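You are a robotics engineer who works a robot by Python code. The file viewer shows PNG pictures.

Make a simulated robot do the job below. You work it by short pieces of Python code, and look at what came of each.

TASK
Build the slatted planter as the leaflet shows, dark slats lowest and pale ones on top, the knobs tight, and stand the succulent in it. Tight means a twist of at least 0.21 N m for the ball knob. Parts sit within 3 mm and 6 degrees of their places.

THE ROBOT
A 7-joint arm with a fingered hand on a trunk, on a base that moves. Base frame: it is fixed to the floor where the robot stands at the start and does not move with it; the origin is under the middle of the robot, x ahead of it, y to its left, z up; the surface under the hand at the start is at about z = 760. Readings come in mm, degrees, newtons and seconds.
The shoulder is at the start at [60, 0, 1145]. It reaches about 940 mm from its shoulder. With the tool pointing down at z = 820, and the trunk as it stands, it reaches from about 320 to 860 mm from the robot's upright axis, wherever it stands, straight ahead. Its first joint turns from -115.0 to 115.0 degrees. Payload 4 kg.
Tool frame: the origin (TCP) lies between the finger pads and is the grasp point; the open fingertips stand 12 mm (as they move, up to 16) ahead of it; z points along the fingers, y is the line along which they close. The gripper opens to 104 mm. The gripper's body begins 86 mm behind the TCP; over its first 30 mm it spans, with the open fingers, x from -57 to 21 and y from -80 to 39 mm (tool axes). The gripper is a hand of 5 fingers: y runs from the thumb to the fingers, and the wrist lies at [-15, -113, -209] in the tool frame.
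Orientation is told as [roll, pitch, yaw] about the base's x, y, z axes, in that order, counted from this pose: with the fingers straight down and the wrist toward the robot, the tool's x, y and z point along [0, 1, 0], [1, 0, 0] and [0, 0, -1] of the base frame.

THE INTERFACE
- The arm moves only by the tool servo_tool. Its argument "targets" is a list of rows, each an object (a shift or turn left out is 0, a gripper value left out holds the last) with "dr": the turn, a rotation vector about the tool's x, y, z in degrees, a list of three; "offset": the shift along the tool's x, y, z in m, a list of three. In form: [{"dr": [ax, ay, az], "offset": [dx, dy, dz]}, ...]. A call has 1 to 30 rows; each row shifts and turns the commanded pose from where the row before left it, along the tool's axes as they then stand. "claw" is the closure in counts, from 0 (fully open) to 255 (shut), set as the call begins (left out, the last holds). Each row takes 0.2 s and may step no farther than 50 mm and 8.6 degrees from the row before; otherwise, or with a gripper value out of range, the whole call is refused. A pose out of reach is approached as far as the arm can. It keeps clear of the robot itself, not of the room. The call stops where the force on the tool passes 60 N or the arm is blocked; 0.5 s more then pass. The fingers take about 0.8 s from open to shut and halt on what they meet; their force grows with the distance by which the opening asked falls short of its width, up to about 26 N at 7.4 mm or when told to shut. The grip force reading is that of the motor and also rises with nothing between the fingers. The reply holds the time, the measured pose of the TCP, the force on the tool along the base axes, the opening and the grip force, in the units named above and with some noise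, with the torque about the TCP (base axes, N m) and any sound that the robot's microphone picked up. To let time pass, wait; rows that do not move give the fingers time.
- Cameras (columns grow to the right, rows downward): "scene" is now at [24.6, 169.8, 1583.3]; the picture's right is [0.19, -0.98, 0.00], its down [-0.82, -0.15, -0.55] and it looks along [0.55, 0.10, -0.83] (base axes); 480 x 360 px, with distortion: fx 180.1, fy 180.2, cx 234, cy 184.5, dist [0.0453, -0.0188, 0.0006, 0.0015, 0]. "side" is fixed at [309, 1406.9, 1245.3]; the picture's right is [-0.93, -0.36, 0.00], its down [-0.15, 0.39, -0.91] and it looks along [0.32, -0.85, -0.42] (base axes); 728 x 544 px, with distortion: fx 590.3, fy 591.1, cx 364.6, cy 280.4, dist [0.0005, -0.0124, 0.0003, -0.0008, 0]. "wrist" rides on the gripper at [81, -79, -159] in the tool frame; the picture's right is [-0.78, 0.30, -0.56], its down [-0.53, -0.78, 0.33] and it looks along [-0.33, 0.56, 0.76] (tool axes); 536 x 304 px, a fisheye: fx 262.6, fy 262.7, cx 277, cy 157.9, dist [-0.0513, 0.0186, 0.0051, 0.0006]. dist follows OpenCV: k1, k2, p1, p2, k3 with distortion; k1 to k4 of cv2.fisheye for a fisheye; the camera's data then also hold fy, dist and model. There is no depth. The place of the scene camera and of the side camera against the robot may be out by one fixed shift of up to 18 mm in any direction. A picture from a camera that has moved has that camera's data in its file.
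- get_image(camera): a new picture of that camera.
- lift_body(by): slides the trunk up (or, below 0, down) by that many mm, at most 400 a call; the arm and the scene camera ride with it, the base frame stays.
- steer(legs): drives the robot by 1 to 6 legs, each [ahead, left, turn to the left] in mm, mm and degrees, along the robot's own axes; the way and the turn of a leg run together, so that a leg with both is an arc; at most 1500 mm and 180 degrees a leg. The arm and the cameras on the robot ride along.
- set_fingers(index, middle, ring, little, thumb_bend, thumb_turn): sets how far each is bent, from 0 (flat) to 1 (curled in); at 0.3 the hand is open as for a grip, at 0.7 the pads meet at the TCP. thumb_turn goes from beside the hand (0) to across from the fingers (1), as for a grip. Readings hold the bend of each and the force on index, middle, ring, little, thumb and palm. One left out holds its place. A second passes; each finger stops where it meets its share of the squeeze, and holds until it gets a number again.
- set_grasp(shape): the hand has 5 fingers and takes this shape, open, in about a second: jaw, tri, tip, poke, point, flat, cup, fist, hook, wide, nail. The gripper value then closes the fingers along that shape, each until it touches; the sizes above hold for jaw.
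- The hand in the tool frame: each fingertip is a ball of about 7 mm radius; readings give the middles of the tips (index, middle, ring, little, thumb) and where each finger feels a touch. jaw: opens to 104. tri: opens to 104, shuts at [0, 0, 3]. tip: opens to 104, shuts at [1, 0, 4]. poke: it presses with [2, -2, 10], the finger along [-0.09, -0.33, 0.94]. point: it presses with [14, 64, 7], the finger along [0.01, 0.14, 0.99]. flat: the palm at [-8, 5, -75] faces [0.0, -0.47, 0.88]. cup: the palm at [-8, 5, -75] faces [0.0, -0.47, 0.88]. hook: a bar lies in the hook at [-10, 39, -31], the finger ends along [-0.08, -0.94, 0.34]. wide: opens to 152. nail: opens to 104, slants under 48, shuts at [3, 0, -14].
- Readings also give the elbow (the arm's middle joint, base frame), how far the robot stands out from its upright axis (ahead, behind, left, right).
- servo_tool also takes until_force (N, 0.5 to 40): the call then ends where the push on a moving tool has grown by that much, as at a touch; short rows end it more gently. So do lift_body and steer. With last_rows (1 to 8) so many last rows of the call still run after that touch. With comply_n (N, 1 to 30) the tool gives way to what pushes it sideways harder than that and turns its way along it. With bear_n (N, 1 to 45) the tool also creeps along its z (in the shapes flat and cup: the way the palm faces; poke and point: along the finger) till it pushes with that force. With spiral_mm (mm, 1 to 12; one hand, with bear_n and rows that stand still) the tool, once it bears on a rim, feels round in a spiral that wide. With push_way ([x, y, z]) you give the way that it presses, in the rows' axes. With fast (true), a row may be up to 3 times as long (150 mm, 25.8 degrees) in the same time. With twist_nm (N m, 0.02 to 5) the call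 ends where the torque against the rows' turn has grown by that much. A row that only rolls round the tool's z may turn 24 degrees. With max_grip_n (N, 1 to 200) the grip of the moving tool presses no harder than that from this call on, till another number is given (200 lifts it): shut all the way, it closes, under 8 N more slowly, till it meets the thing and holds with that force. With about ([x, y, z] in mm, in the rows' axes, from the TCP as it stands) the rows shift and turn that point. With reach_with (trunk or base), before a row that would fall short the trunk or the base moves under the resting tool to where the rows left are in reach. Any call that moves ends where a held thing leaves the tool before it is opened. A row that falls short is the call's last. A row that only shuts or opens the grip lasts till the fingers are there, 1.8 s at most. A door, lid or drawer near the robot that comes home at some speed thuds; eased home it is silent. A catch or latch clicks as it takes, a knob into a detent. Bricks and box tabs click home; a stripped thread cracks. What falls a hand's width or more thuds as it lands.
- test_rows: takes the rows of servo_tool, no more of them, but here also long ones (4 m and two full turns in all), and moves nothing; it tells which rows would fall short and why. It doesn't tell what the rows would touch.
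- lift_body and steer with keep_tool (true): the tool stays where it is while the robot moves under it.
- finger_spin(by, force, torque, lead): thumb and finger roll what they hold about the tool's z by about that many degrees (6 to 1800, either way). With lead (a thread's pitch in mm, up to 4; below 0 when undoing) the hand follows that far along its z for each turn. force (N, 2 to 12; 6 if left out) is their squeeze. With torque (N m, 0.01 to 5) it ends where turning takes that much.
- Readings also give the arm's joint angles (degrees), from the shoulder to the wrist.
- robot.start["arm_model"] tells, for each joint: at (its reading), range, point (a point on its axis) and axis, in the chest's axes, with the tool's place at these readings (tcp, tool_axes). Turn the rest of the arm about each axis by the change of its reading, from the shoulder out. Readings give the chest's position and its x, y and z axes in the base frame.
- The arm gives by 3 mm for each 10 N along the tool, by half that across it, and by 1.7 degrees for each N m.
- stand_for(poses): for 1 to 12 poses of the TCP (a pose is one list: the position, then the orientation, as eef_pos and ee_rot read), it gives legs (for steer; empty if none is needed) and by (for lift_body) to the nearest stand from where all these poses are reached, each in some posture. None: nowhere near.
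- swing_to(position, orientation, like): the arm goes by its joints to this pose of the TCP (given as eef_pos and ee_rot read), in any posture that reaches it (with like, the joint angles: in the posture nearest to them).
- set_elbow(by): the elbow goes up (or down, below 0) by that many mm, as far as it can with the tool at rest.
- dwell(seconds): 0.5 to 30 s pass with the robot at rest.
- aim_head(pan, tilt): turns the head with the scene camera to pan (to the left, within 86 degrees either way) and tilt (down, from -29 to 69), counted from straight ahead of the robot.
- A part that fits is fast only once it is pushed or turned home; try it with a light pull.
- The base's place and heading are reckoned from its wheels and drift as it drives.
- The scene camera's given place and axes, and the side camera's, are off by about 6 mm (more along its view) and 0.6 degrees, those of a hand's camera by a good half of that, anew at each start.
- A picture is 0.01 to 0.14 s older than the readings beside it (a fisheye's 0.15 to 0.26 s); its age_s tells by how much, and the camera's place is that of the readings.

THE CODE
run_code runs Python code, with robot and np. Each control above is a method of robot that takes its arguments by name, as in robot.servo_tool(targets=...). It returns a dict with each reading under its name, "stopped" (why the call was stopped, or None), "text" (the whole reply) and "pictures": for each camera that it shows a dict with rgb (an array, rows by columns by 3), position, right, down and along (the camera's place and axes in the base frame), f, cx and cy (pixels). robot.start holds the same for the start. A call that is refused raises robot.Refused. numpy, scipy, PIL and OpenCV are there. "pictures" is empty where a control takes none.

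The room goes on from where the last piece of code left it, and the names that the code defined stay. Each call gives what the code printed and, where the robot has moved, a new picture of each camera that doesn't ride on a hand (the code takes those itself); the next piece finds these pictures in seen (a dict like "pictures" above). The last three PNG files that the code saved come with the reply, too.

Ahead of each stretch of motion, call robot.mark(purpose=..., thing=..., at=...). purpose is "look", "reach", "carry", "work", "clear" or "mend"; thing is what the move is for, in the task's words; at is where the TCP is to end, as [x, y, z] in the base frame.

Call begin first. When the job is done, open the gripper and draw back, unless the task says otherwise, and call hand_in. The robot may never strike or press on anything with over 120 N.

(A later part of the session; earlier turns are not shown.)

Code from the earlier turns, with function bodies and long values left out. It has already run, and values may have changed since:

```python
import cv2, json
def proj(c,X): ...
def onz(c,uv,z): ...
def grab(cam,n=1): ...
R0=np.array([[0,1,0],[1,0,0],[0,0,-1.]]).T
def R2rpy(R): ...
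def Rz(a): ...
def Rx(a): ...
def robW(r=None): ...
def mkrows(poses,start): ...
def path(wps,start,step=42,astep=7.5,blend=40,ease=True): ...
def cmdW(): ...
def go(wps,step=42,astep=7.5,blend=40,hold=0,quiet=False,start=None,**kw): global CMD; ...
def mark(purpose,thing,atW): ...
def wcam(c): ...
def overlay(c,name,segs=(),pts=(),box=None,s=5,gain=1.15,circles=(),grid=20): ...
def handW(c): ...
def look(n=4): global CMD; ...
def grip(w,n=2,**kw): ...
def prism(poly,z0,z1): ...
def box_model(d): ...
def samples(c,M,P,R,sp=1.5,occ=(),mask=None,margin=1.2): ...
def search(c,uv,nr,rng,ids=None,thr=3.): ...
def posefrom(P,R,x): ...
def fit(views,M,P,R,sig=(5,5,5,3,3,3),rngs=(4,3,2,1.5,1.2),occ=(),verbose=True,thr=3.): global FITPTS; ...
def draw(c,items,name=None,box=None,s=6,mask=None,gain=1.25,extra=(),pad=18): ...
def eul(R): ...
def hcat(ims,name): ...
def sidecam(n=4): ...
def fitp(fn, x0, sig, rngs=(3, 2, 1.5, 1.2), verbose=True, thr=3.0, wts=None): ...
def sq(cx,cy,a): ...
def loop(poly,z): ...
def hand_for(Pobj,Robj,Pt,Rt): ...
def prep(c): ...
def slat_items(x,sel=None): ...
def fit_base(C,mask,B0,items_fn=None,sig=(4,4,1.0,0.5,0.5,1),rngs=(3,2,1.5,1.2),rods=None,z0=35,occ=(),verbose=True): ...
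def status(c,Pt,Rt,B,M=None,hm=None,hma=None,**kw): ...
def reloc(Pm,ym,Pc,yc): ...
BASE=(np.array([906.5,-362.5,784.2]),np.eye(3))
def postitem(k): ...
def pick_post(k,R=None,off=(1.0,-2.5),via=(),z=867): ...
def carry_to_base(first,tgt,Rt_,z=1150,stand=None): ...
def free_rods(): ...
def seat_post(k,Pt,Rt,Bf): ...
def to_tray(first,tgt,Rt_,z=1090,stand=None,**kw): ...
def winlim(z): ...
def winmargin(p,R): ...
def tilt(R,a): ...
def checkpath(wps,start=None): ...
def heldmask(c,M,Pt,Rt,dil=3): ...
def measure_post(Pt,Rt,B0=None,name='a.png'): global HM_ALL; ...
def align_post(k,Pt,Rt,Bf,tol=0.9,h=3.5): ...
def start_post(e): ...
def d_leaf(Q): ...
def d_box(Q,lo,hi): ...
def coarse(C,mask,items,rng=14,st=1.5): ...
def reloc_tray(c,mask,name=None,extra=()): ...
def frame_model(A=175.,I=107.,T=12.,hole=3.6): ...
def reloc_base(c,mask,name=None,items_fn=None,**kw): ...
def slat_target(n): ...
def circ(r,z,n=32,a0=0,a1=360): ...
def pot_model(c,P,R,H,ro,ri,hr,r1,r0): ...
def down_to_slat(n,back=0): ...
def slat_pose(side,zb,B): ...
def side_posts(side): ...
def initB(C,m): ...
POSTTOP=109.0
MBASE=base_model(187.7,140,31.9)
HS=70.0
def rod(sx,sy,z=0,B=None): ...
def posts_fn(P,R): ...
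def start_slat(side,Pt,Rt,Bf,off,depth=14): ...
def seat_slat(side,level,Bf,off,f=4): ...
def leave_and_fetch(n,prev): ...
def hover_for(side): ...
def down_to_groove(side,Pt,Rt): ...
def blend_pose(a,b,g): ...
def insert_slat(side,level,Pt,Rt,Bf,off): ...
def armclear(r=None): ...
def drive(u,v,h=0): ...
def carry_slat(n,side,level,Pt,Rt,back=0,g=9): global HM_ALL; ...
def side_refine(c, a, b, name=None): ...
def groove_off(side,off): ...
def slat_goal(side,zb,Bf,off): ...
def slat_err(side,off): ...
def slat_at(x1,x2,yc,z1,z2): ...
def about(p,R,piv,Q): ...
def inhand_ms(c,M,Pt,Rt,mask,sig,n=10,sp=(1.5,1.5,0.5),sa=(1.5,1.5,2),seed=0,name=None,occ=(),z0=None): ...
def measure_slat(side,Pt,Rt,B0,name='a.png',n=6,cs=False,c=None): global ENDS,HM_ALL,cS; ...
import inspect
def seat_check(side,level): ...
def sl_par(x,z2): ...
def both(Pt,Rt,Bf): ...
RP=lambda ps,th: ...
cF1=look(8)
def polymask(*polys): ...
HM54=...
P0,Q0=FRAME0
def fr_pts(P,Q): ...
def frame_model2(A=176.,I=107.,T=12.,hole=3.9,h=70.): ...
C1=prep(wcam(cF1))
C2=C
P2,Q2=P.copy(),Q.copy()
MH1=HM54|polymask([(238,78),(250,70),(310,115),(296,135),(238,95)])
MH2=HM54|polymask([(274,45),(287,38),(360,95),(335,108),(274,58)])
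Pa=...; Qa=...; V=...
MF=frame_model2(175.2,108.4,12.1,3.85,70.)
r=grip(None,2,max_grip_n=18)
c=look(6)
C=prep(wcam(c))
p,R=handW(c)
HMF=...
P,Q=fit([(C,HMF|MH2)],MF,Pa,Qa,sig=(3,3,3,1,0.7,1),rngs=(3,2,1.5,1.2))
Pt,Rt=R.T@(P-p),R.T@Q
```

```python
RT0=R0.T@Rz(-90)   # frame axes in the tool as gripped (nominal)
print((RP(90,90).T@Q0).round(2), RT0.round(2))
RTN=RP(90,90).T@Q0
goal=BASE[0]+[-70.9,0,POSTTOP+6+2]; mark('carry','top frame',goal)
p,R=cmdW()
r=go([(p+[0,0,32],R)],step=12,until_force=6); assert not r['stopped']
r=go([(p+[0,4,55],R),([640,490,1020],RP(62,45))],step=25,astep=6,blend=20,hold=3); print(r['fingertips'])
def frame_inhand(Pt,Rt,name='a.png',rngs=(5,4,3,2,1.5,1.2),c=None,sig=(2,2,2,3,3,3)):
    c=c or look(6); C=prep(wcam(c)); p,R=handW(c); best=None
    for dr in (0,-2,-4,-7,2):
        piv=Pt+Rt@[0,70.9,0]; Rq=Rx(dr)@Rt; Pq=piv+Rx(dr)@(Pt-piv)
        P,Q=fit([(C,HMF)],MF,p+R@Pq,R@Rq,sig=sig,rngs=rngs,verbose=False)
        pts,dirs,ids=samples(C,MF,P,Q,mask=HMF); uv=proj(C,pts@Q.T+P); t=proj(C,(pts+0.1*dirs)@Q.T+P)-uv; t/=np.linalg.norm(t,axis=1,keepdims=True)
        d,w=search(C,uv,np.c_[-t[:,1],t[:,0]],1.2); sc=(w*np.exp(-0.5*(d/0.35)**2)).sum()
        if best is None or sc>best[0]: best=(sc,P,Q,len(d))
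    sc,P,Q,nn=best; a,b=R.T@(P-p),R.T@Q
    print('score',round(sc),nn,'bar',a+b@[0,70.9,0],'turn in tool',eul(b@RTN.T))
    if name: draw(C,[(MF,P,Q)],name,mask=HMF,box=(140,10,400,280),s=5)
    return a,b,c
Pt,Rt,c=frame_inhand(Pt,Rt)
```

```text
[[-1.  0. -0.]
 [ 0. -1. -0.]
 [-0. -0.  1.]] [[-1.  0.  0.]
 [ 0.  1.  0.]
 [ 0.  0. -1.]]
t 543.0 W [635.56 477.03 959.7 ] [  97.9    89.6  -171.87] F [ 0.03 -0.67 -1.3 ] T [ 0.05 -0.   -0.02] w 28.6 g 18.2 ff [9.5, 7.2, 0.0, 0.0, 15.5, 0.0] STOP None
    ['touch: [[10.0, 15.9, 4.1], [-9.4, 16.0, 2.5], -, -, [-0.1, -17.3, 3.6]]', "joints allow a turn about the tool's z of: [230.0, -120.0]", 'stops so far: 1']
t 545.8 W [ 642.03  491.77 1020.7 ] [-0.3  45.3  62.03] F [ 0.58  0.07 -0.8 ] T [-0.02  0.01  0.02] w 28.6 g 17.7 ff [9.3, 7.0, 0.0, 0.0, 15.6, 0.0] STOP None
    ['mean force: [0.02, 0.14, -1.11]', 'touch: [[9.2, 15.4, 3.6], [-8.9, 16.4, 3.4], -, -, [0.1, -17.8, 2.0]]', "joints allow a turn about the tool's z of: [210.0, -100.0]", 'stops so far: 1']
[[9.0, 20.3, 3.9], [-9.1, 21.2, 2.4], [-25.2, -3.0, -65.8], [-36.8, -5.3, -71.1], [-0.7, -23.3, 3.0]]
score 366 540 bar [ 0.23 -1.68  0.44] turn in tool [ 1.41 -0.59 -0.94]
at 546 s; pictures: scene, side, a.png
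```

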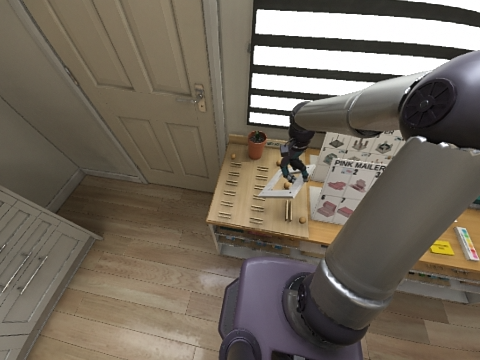

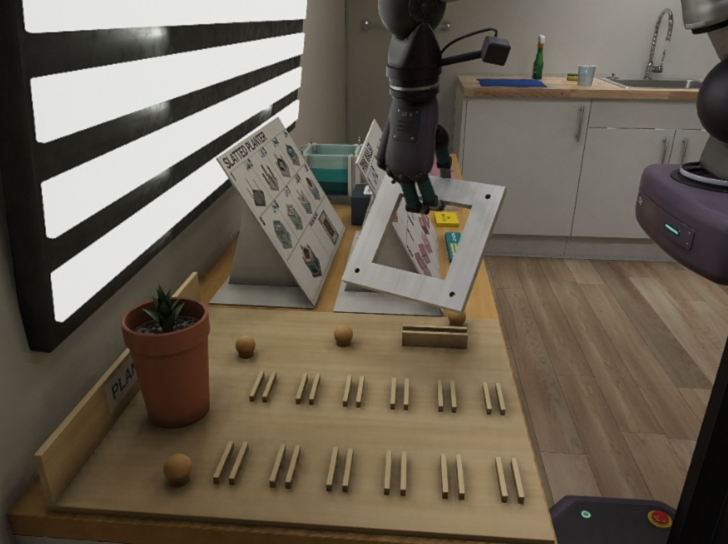

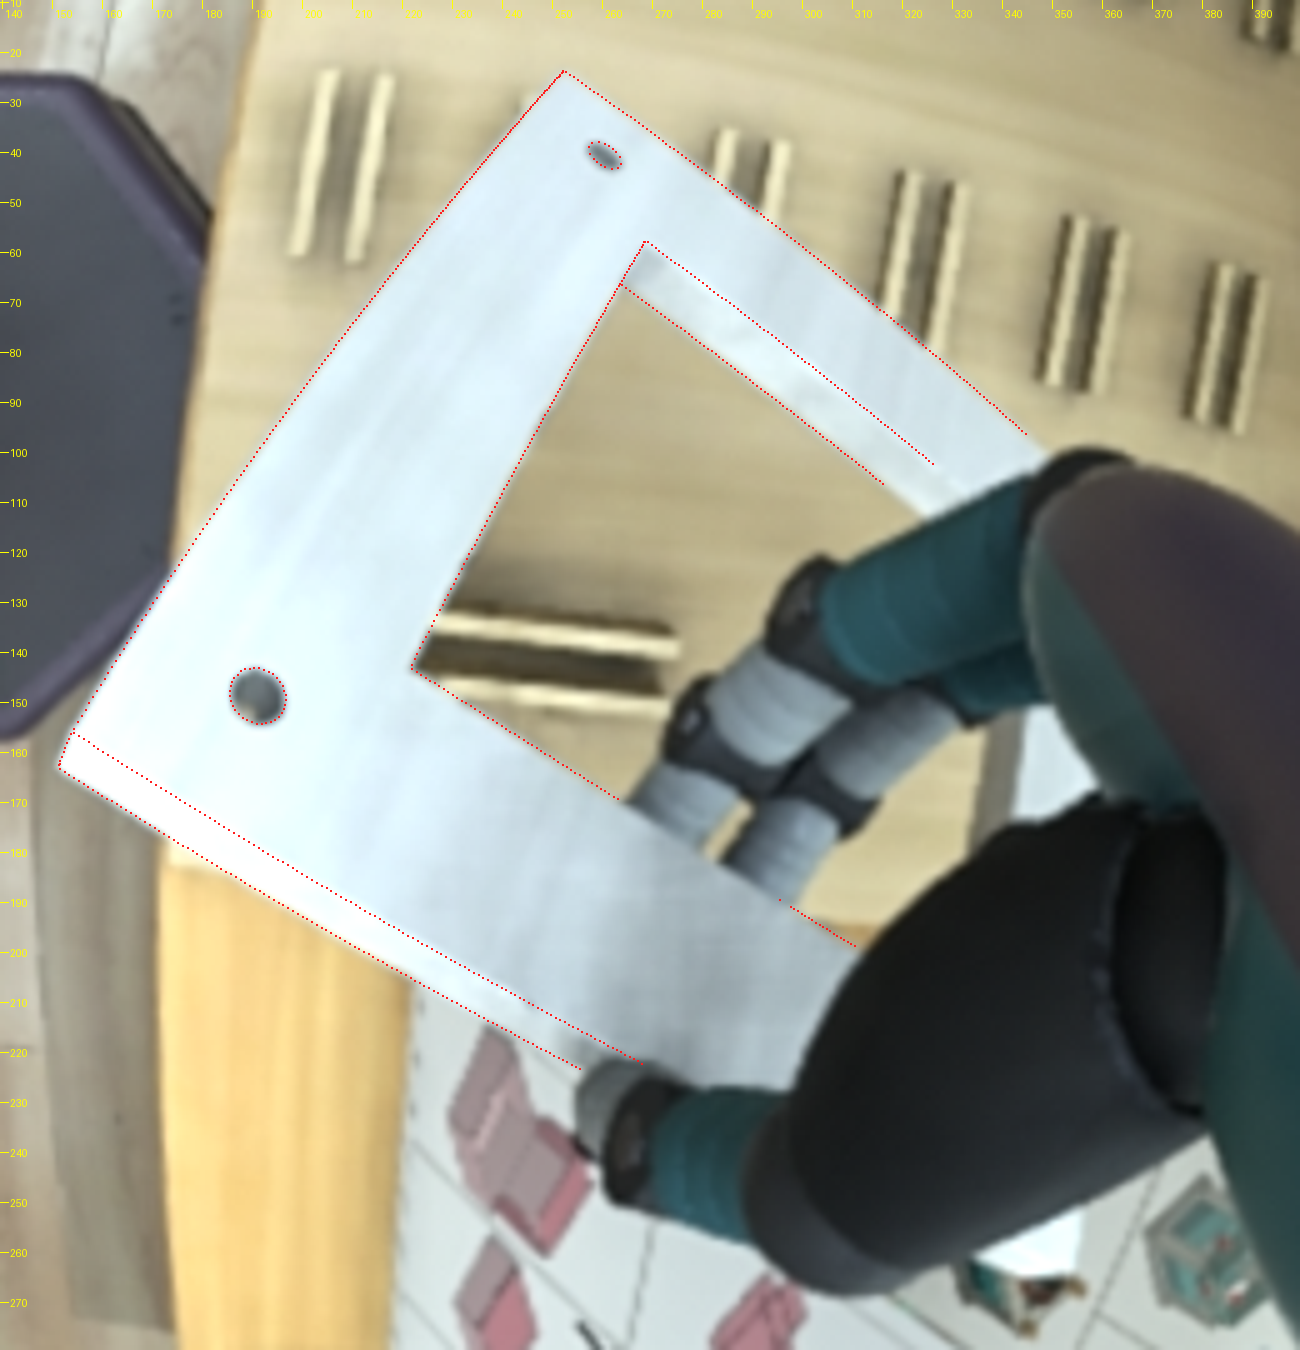

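```python
FP=np.array([[x,y,6] for x in np.linspace(-88,88,7) for y in np.linspace(-88,88,7)])
def frame_clear(wps,Pt,Rt):
    ps=path([(np.array(a,float),b) for a,b in wps],cmdW(),15,3,50); m1=[];m2=[]
    for p,R in ps:
        Q=p+(Pt+FP@Rt.T)@R.T
        m1.append(min(d_box(Q,[619,-66,760],[775,365,1026]).min(),d_box(Q,[850,-70,760],[995,360,1026]).min())); m2.append((winlim(Q[:,2])-Q[:,0]).min())
    return round(min(m1)),round(min(m2))
stand=(225,-150); rob=robW(); hv=np.array([815,-362.])
end=np.array([rob[0]+hv[0]-stand[0],rob[1]+hv[1]-stand[1],1100])
wps=[([660,500,1075],RP(35,18)),([715,455,1103],RP(6,0)),(end,RP(0,0))]
print(frame_clear(wps,Pt,Rt),checkpath(wps)); txt=robot.test_rows(targets=mkrows([(np.array(a,float),b) for a,b in wps],cmdW()))['text']; print(txt)
assert txt.startswith('every') and min(frame_clear(wps,Pt,Rt))>30
r=go(wps,step=32,astep=6,blend=40); assert not r['stopped']
r=drive(*stand); armclear()
Pt,Rt,c=frame_inhand(Pt,Rt,name=None); p,R=handW(c)
draw(wcam(c),[(MF,p+R@Pt,R@Rt),(MBASE,*BASE)]+posts_fn(*BASE),'a.png',mask=HMF,box=(90,10,400,304),s=4)
```

```text
(63, 96) 201.2
every row is in reach
fingertips at the last pose, as now bent (base frame): [[665.0, 556.0, 1094.0], [673.0, 540.0, 1095.0], [657.0, 515.0, 1164.0], [661.0, 503.0, 1168.0], [630.0, 529.0, 1095.0]]
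t 551.2 W [ 793.17  260.43 1098.3 ] [0.3  0.1  0.13] F [-0.9   0.18 -0.6 ] T [-0.04  0.08 -0.03] w 28.3 g 17.9 ff [9.0, 6.7, 0.0, 0.0, 15.9, 0.0] STOP None
    ['touch: [[8.3, 16.0, 4.2], [-8.7, 15.7, 3.8], -, -, [-0.4, -17.5, 2.8]]', "joints allow a turn about the tool's z of: [150.0, -100.0]", 'stops so far: 1']
leg [  21.6 -621.4   -0.2] rob [ 226.12 -146.66    0.93]
t 554.8 W [ 818.37 -354.09 1097.7 ] [0.3  0.   0.53] F [-0.05  0.13 -0.8 ] T [-0.02  0.03 -0.02] w 27.8 g 17.8 ff [8.4, 8.0, 0.0, 0.2, 16.5, 0.0] STOP None
    ['touch: [[7.8, 16.4, 3.3], [-9.0, 17.4, 2.8], -, -, [-1.4, -18.3, 2.9]]', 'stops so far: 1']
  elbow [ 414.58 -233.09 1457.7 ] forearm axis to leaflets 419 437 joints [35.0, 27.2, 8.0, 87.9, 24.2, 34.5, -45.2]
score 382 541 bar [ 0.03 -2.04 -0.29] turn in tool [ 3.16 -0.27 -2.25]
at 555 s; pictures: scene, side, a.png
```

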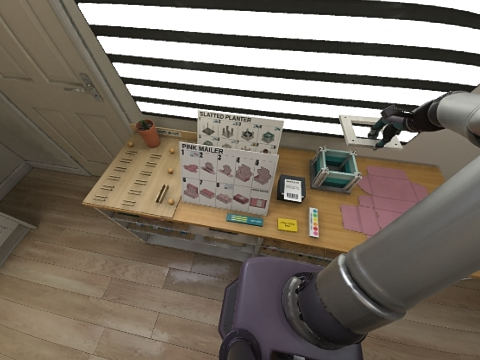

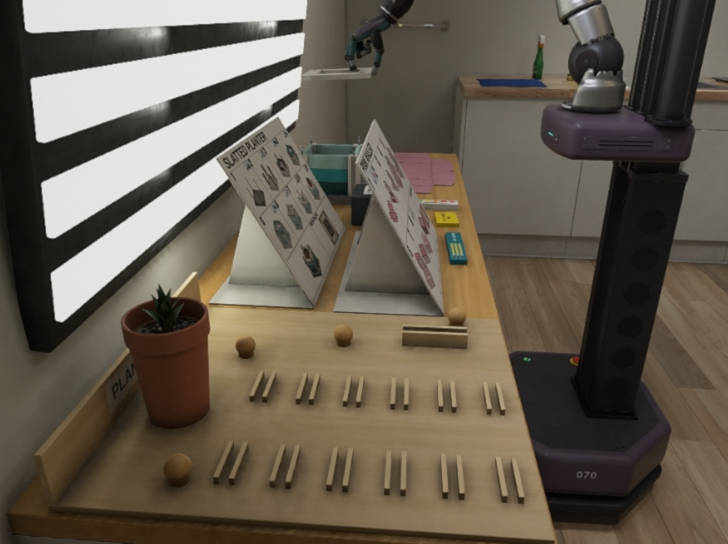

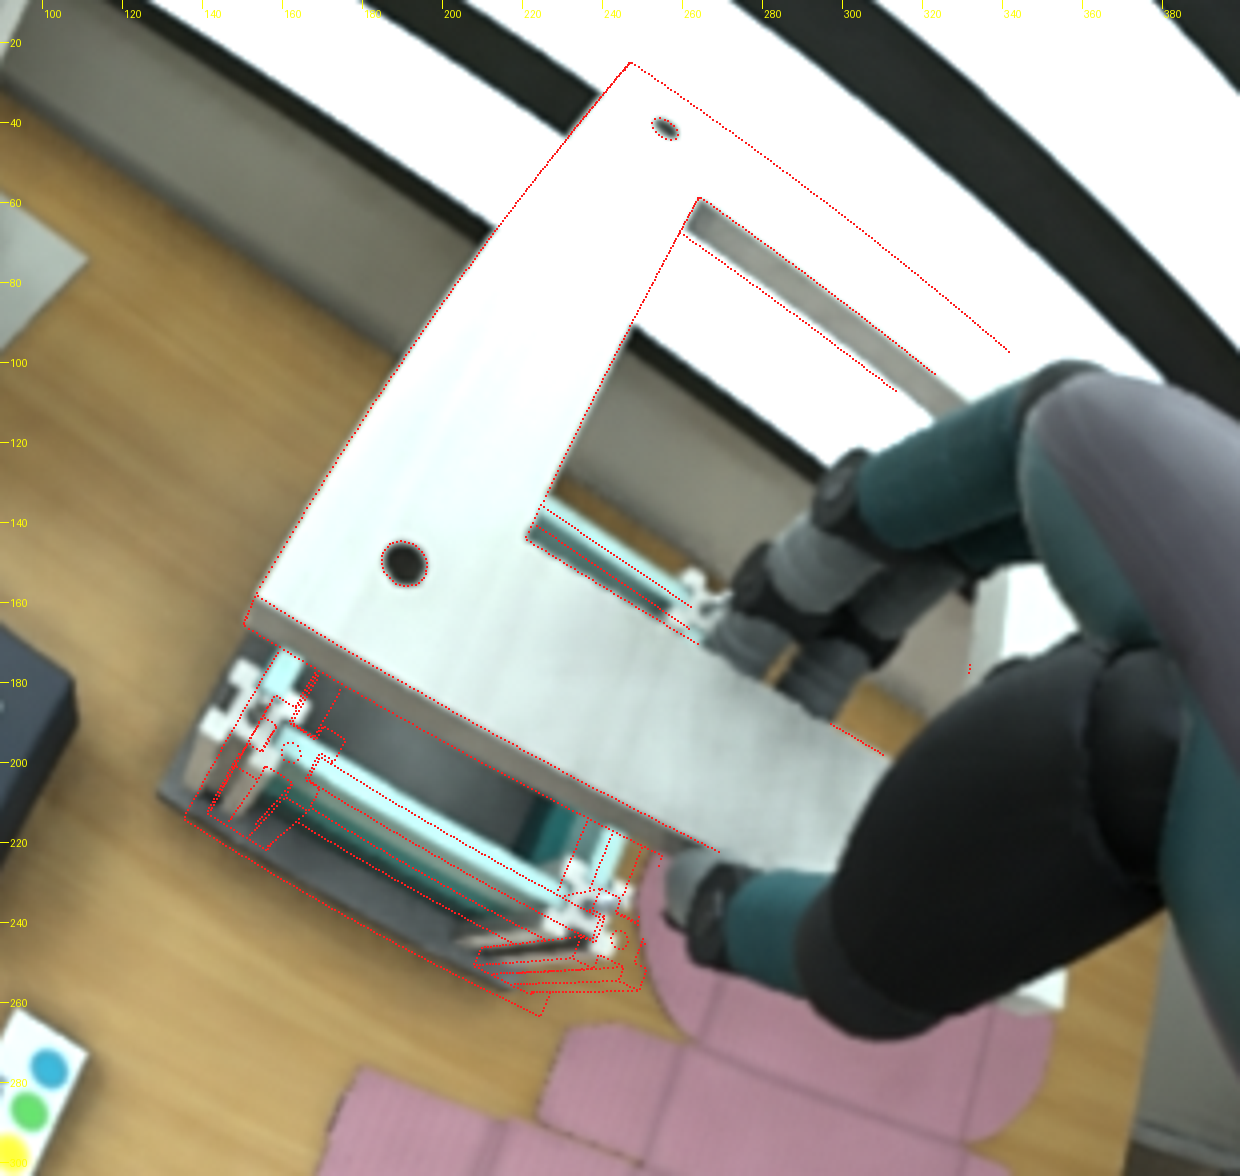

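```python
def ringmask(c,Pt,Rt,dil=3):
    p,R=handW(c); C=wcam(c); m=np.zeros((304,536),np.uint8)
    for lo,hi in MF['B']:
        ax=int(np.argmax(hi-lo)); ts=np.linspace(lo[ax],hi[ax],9)
        for t0,t1 in zip(ts[:-1],ts[1:]):
            l,h=lo.copy(),hi.copy(); l[ax]=t0; h[ax]=t1
            V=np.array([[x,y,z] for x in(l[0],h[0]) for y in(l[1],h[1]) for z in(l[2],h[2])])
            cv2.fillConvexPoly(m,cv2.convexHull(proj(C,(V@Rt.T+Pt)@R.T+p).astype(np.float32)).round().astype(np.int32),1)
    return cv2.dilate(m,np.ones((2*dil+1,2*dil+1),np.uint8))>0
C=prep(wcam(c)); mk=HMF|ringmask(c,Pt,Rt,2)
d=onz(C,(154,188),BASE[0][2]+POSTTOP)[0]-rod(-1,1,POSTTOP,BASE); print(d)
B0=(BASE[0]+[d[0],d[1],0],BASE[1]); d2=coarse(C,mk,[(MBASE,*B0)]+posts_fn(*B0),rng=5,st=1); print(d2)
Bf=fit_base(C,mk,(B0[0]+np.r_[d2,0],B0[1]),sig=(6,6,1.5,0.05,0.05,1),items_fn=posts_fn,rods=[])
draw(C,[(MBASE,*Bf)]+posts_fn(*Bf),'a.png',mask=mk,box=(115,120,290,275),s=7)
reloc(Bf[0],eul(Bf[1])[2],BASE[0],0)
```

```text
[ 5.41 16.88  0.  ]
[-1.  0.]
  fitp n 649 med|r| 0.27 
   x  [-0.29  1.18  2.36  0.01 -0.07  0.59] 
   sd [0.13 0.15 0.35 0.05 0.04 0.08]
  reloc shift [ -4.12 -18.06] turn -0.59 rob [ 224.22 -157.84    0.34]
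at 555 s; pictures: a.png
```

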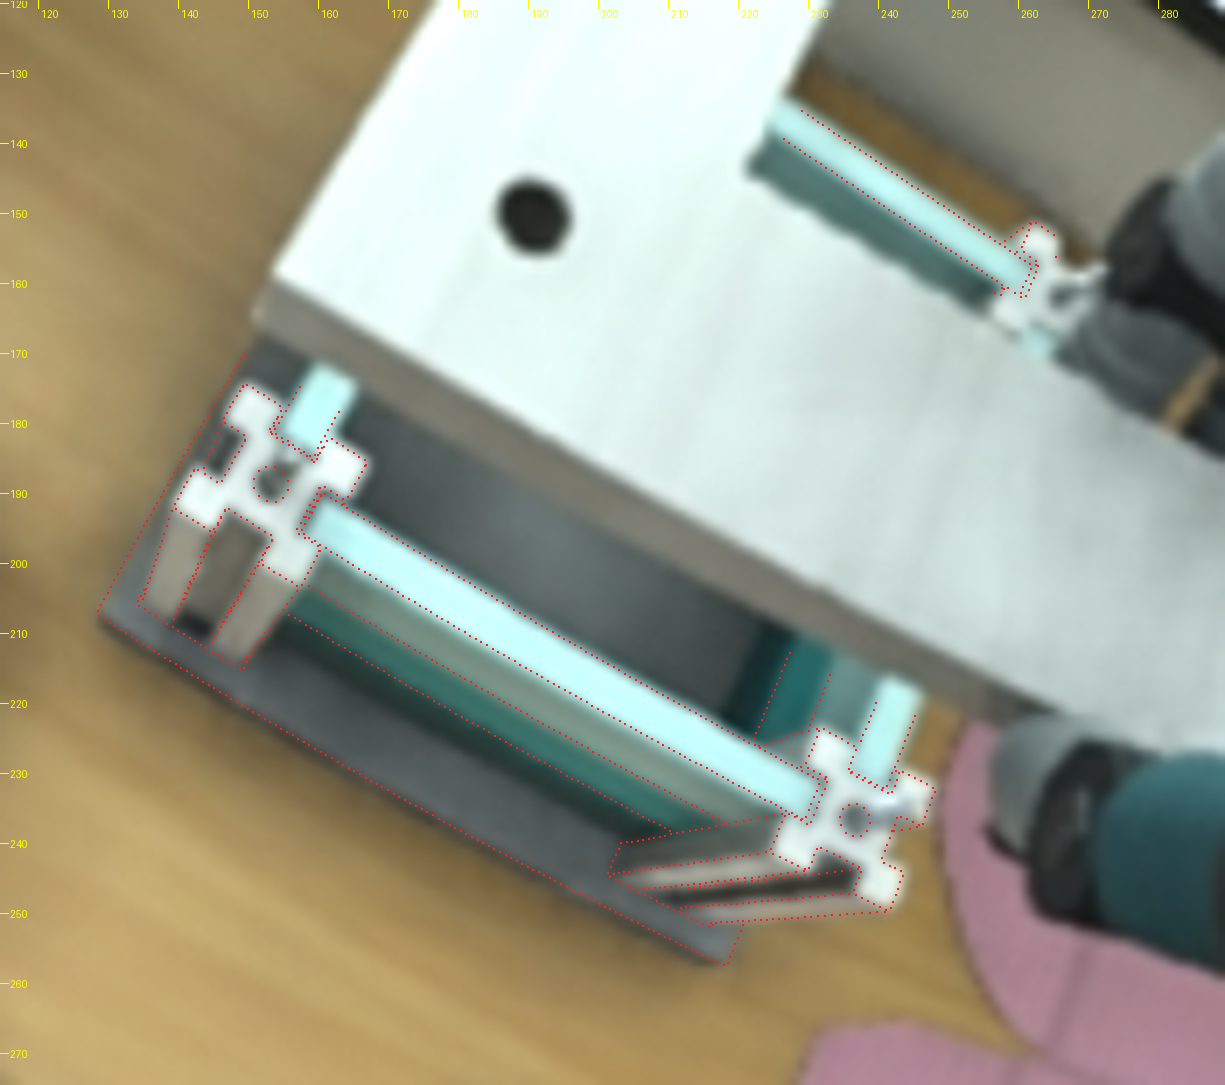

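```python
QG=R0@RTN
def frame_goal(zb,B): return B[0]+B[1]@np.array([0,0,zb+6.05]),B[1]@QG
t1=hand_for(*frame_goal(142,BASE),Pt,Rt); print(t1[0],R2rpy(t1[1]))
wps=[(t1[0]+[-4,0,70],t1[1]),(t1[0]+[0,0,20],t1[1]),t1]; print(frame_clear(wps,Pt,Rt))
r=go(wps,step=28,blend=15,hold=3); assert not r['stopped']
def measure_frame(Pt,Rt,B0,cs=4,name='a.png',c=None):
    global cS,HOLES
    c=cS=c or look(10); C=prep(wcam(c)); p,R=handW(c)
    a,b,_=frame_inhand(Pt,Rt,name=None,c=c)
    P0,Q0_=p+R@a,R@b
    def fn(x):
        P,Q=posefrom(P0,Q0_,x[:6]); return [(C,HMF2,[(frame_model2(175.2+2*x[6],108.4-2*x[6],12.1,3.85-x[6],70.),P,Q)])]
    x=fitp(fn,np.zeros(7),[2,2,2,2,2,2,0.4],rngs=(1.5,1.2,1.0),verbose=False); M,P,Q=fn(x)[0][2][0]; a,b=R.T@(P-p),R.T@Q
    mk=HMF2|ringmask(c,a,b,2)
    d=coarse(C,mk,[(MBASE,*B0)]+posts_fn(*B0),rng=cs,st=1)
    Bf=fit_base(C,mk,(B0[0]+np.r_[d,0],Rz(eul(B0[1])[2])),items_fn=posts_fn,rods=[],sig=(4,4,1.5,0.25,0.25,1),verbose=False)
    HOLES={}
    for sx in(1,-1):
        for sy in(1,-1):
            h=P+Q@(QG.T@np.array([sx*70,sy*70,-6.05])); HOLES[(sx,sy)]=Bf[1].T@(h-Bf[0])-[sx*70,sy*70,0]
    print('bloom',round(x[6],2),'bar',a+b@[0,70.9,0],eul(b@RTN.T),'| base',Bf[0],eul(Bf[1]),'\n frame vs base',eul(Bf[1].T@Q@QG.T),{k:v.round(1).tolist() for k,v in HOLES.items()})
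    if name: draw(C,[(MF,P,Q),(MBASE,*Bf)]+posts_fn(*Bf),name,mask=HMF2,box=(115,10,400,304),s=5)
    return a,b,Bf
HMF2=polymask([(262,165),(268,140),(292,118),(345,97),(400,105),(536,170),(536,304),(400,304),(360,255),(340,262),(310,274),(285,262),(258,250),(251,232),(256,220),(295,222),(312,196),(335,172),(352,166),(342,148),(322,156),(318,174),(298,192),(282,187),(278,179),(268,178)])
Pt,Rt,Bf=measure_frame(Pt,Rt,BASE)
D=sidecam(10); overlay(D,'b.png',box=(285,115,380,185),s=12)
```

```text
[ 837.65 -362.6   932.08] [ 0.39 -3.15 -2.25]
(204, 70)
t 557.7 W [ 836.81 -364.51  931.  ] [ 0.5  -3.1  -2.16] F [-0.2   0.53 -1.4 ] T [-0.06  0.11 -0.01] w 27.9 g 18.0 ff [9.0, 7.4, 0.0, 0.0, 16.4, 0.0] STOP None
    ['mean force: [0.17, 0.11, -1.33]', 'touch: [[8.5, 16.5, 4.3], [-9.3, 16.4, 2.3], -, -, [0.1, -18.3, 2.7]]', "joints allow a turn about the tool's z of: [180.0, -140.0]", 'stops so far: 1']
score 386 531 bar [ 0.32 -2.34 -0.6 ] turn in tool [ 2.67 -0.78 -0.28]
bloom 0.32 bar [ 0.22 -0.83  2.24] [ 2.09 -0.87 -0.23] | base [ 905.51 -362.65  784.97] [-0.19 -0.35 -0.13] 
 frame vs base [-0.34 -0.69 -1.84] {(1, 1): [4.3, -4.5, 139.2], (1, -1): [-0.2, -4.4, 140.0], (-1, 1): [4.4, 0.0, 137.5], (-1, -1): [-0.1, 0.1, 138.3]}
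at 558 s; pictures: scene, side, a.png, b.png
```

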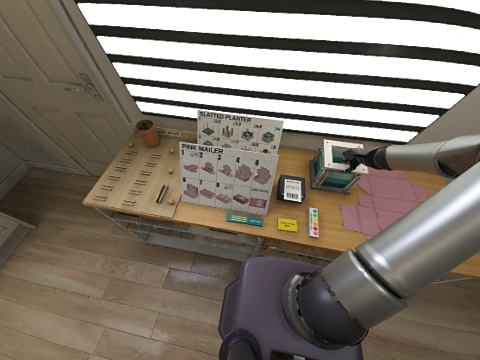

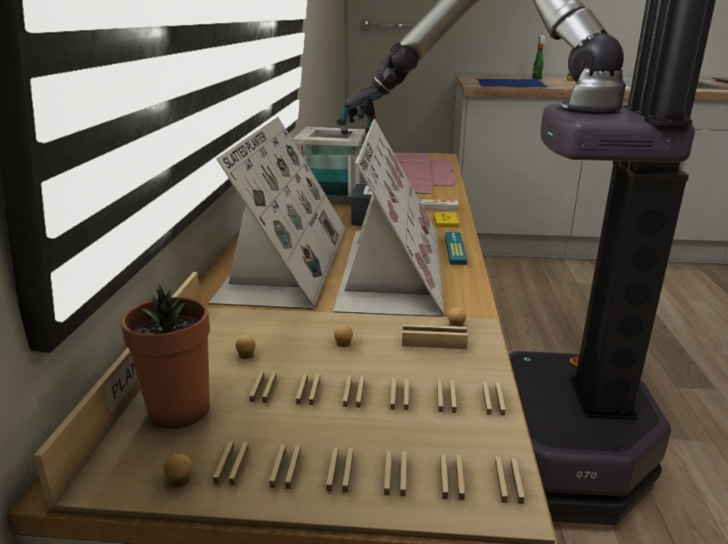

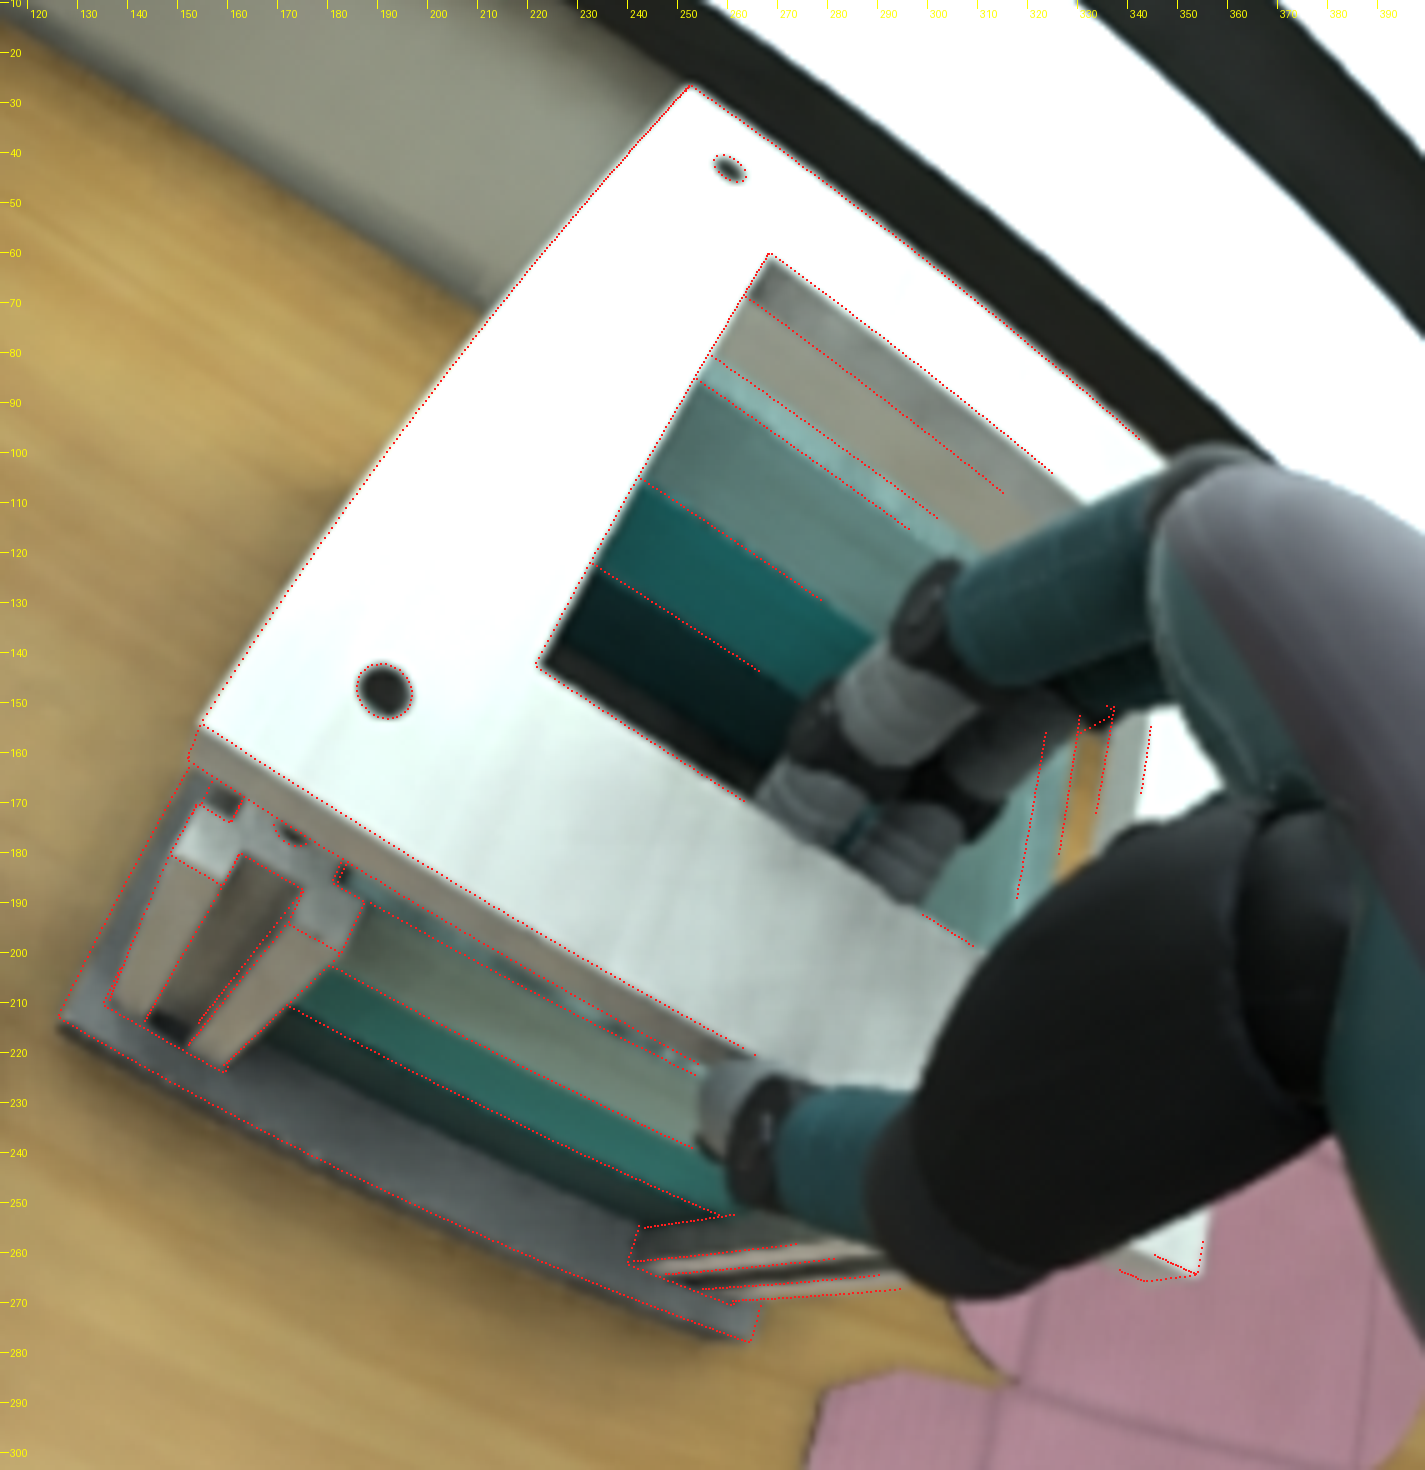

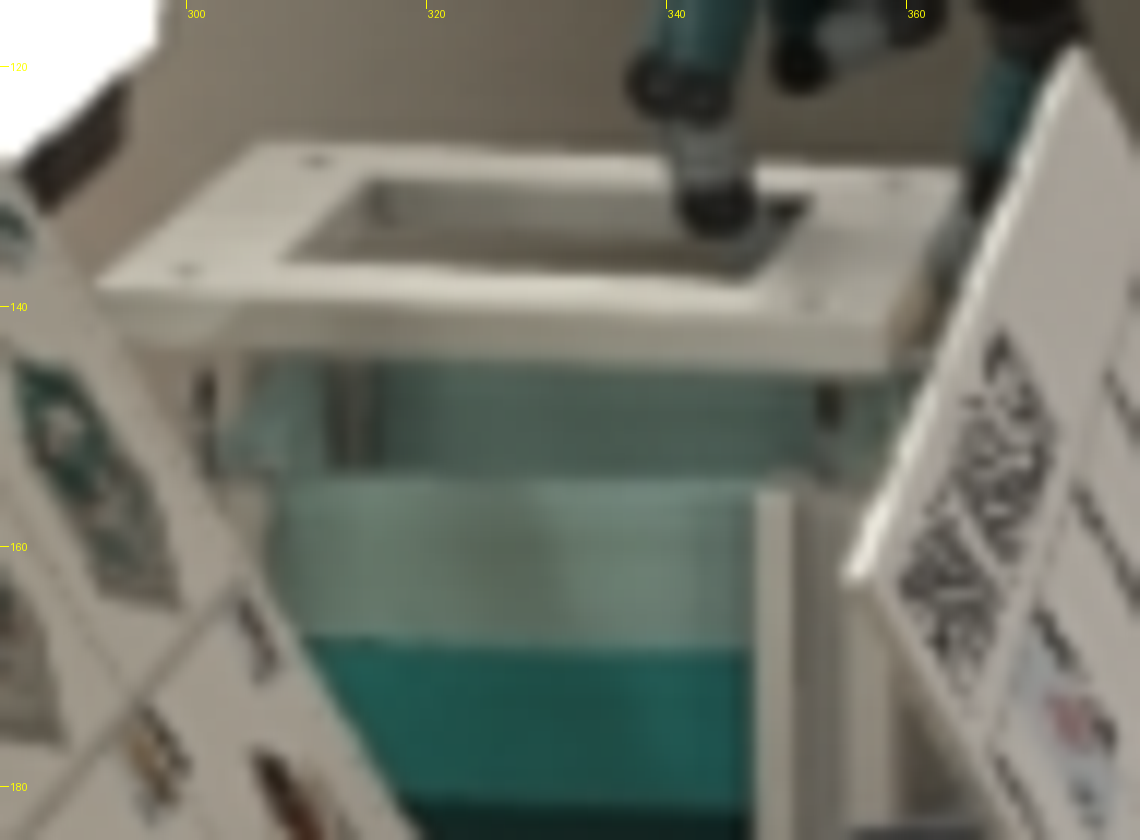

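```python
def frame_step(zb,gain=0.9,hold=3):
    t1=hand_for(*frame_goal(zb,(Bf[0],Bf[1])),Pt,Rt); cur=cmdW(); t=blend_pose(cur,t1,gain); t[0][2]=t1[0][2]; print('move',t[0]-cur[0],eul(t[1]@cur[1].T))
    return go([t],step=2.0,astep=0.6,hold=hold)
r=frame_step(136.5)
Pt,Rt,Bf=measure_frame(Pt,Rt,Bf,cs=3)
D=sidecam(10); p,R=handW(cS); draw(D,[(MF,p+R@Pt,R@Rt)]+posts_fn(*Bf),'b.png',box=(285,115,380,185),s=12)
```

```text
move [-1.85 -0.1  -1.39] [0.32 0.62 1.66]
t 559.2 W [ 834.23 -362.91  929.6 ] [ 0.4  -2.6  -0.56] F [-0.6   0.38 -0.6 ] T [0.01 0.07 0.  ] w 27.9 g 17.6 ff [8.8, 7.7, 0.0, 0.0, 16.3, 0.0] STOP None
    ['mean force: [0.14, 0.05, -1.29]', 'touch: [[8.4, 16.5, 3.8], [-8.5, 16.4, 2.8], -, -, [-0.7, -18.7, 2.5]]', "joints allow a turn about the tool's z of: [180.0, -140.0]", 'stops so far: 1']
score 382 534 bar [ 0.18 -2.44 -0.7 ] turn in tool [ 2.76 -0.78 -0.62]
bloom 0.33 bar [ 0.07 -0.82  2.32] [ 2.13 -0.85 -0.59] | base [ 906.39 -362.64  785.22] [-0.2  -0.34 -0.19] 
 frame vs base [-0.24 -0.19  0.24] {(1, 1): [0.0, 0.2, 136.8], (1, -1): [0.6, 0.2, 137.4], (-1, 1): [0.0, -0.4, 136.3], (-1, -1): [0.6, -0.4, 136.9]}
at 559 s; pictures: scene, side, a.png, b.png
```

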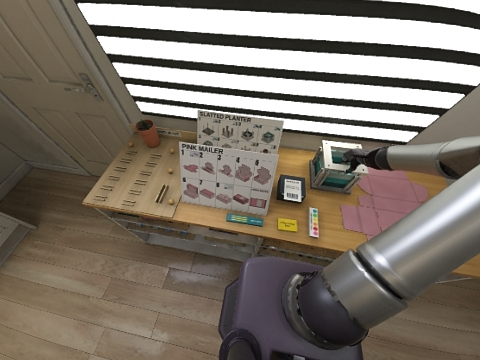

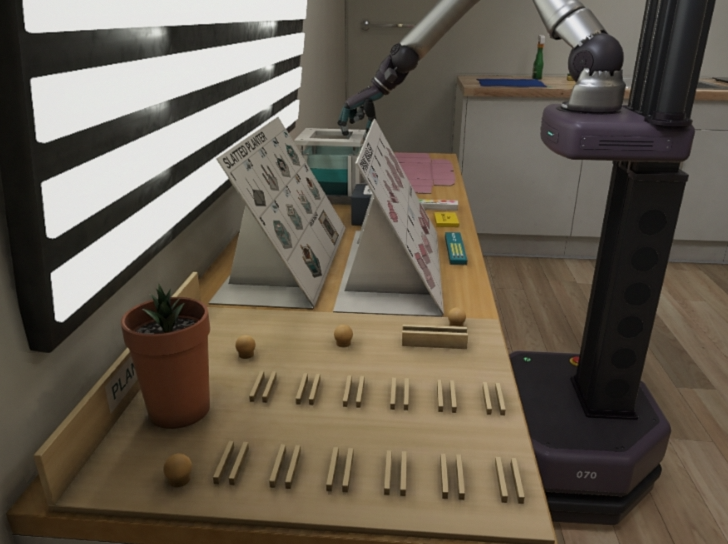

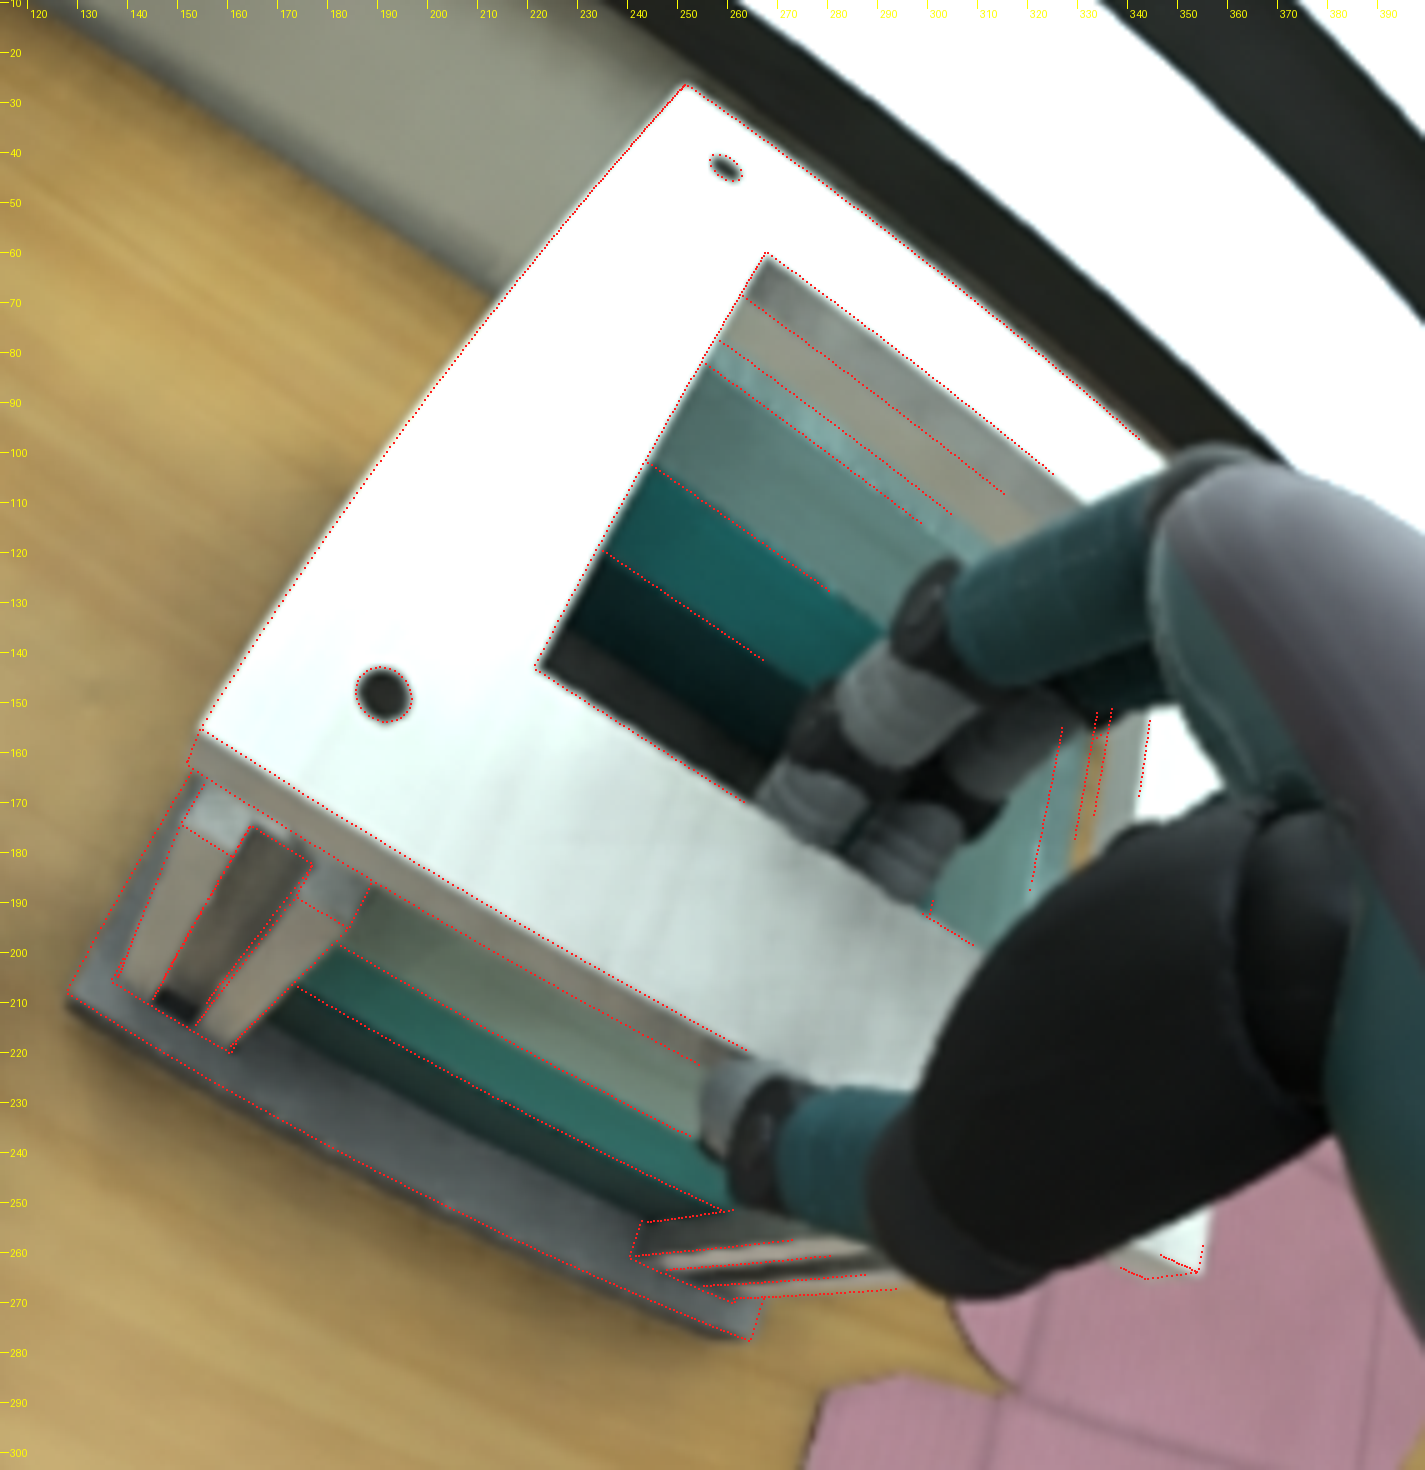

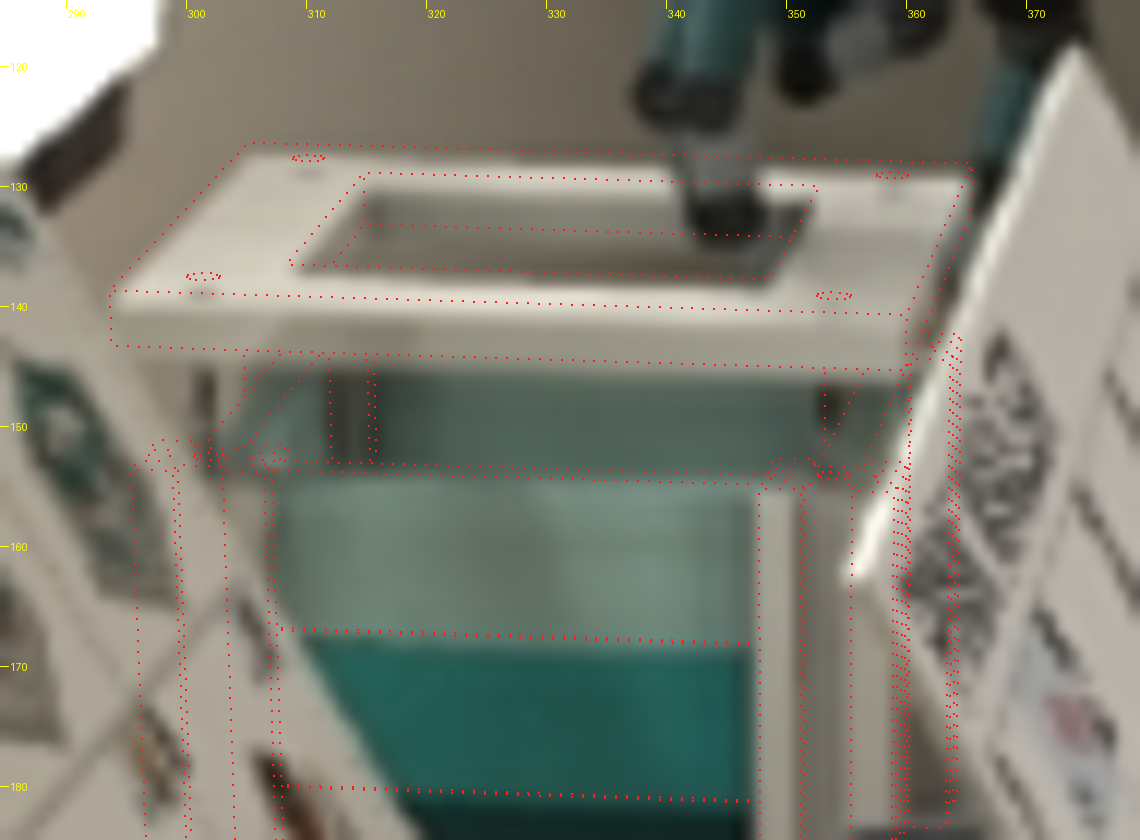

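```python
p,R=cmdW(); z0=p[2]
r=go([(p+[-0.2,0,-12],R)],step=1.6,until_force=2.0,hold=2)
Pt,Rt,Bf=measure_frame(Pt,Rt,Bf,cs=2)
D=sidecam(10); p,R=handW(cS); draw(D,[(MF,p+R@Pt,R@Rt)]+posts_fn(*Bf),'b.png',box=(285,115,380,185),s=12)
```

```text
t 561.6 W [ 834.73 -363.02  917.7 ] [ 0.6  -2.5  -0.36] F [ 0.09 -0.04 -0.8 ] T [0.01 0.06 0.02] w 27.9 g 18.1 ff [8.9, 7.7, 0.0, 0.1, 16.2, 0.0] STOP None
    ['mean force: [0.64, 0.6, -0.69]', 'touch: [[8.0, 15.9, 3.7], [-9.5, 16.2, 3.6], -, -, [-0.5, -19.3, 2.7]]', "joints allow a turn about the tool's z of: [180.0, -140.0]", 'stops so far: 1']
score 384 532 bar [ 0.23 -2.31 -0.43] turn in tool [ 2.86  0.13 -0.41]
bloom 0.33 bar [ 0.13 -0.84  2.24] [ 2.31 -0.   -0.38] | base [ 906.45 -363.18  785.14] [-0.16 -0.41 -0.06] 
 frame vs base [ 0.65  0.13 -0.01] {(1, 1): [0.4, -0.3, 125.0], (1, -1): [0.4, -0.3, 123.4], (-1, 1): [0.4, -0.2, 125.3], (-1, -1): [0.4, -0.2, 123.7]}
at 562 s; pictures: scene, side, a.png, b.png
```

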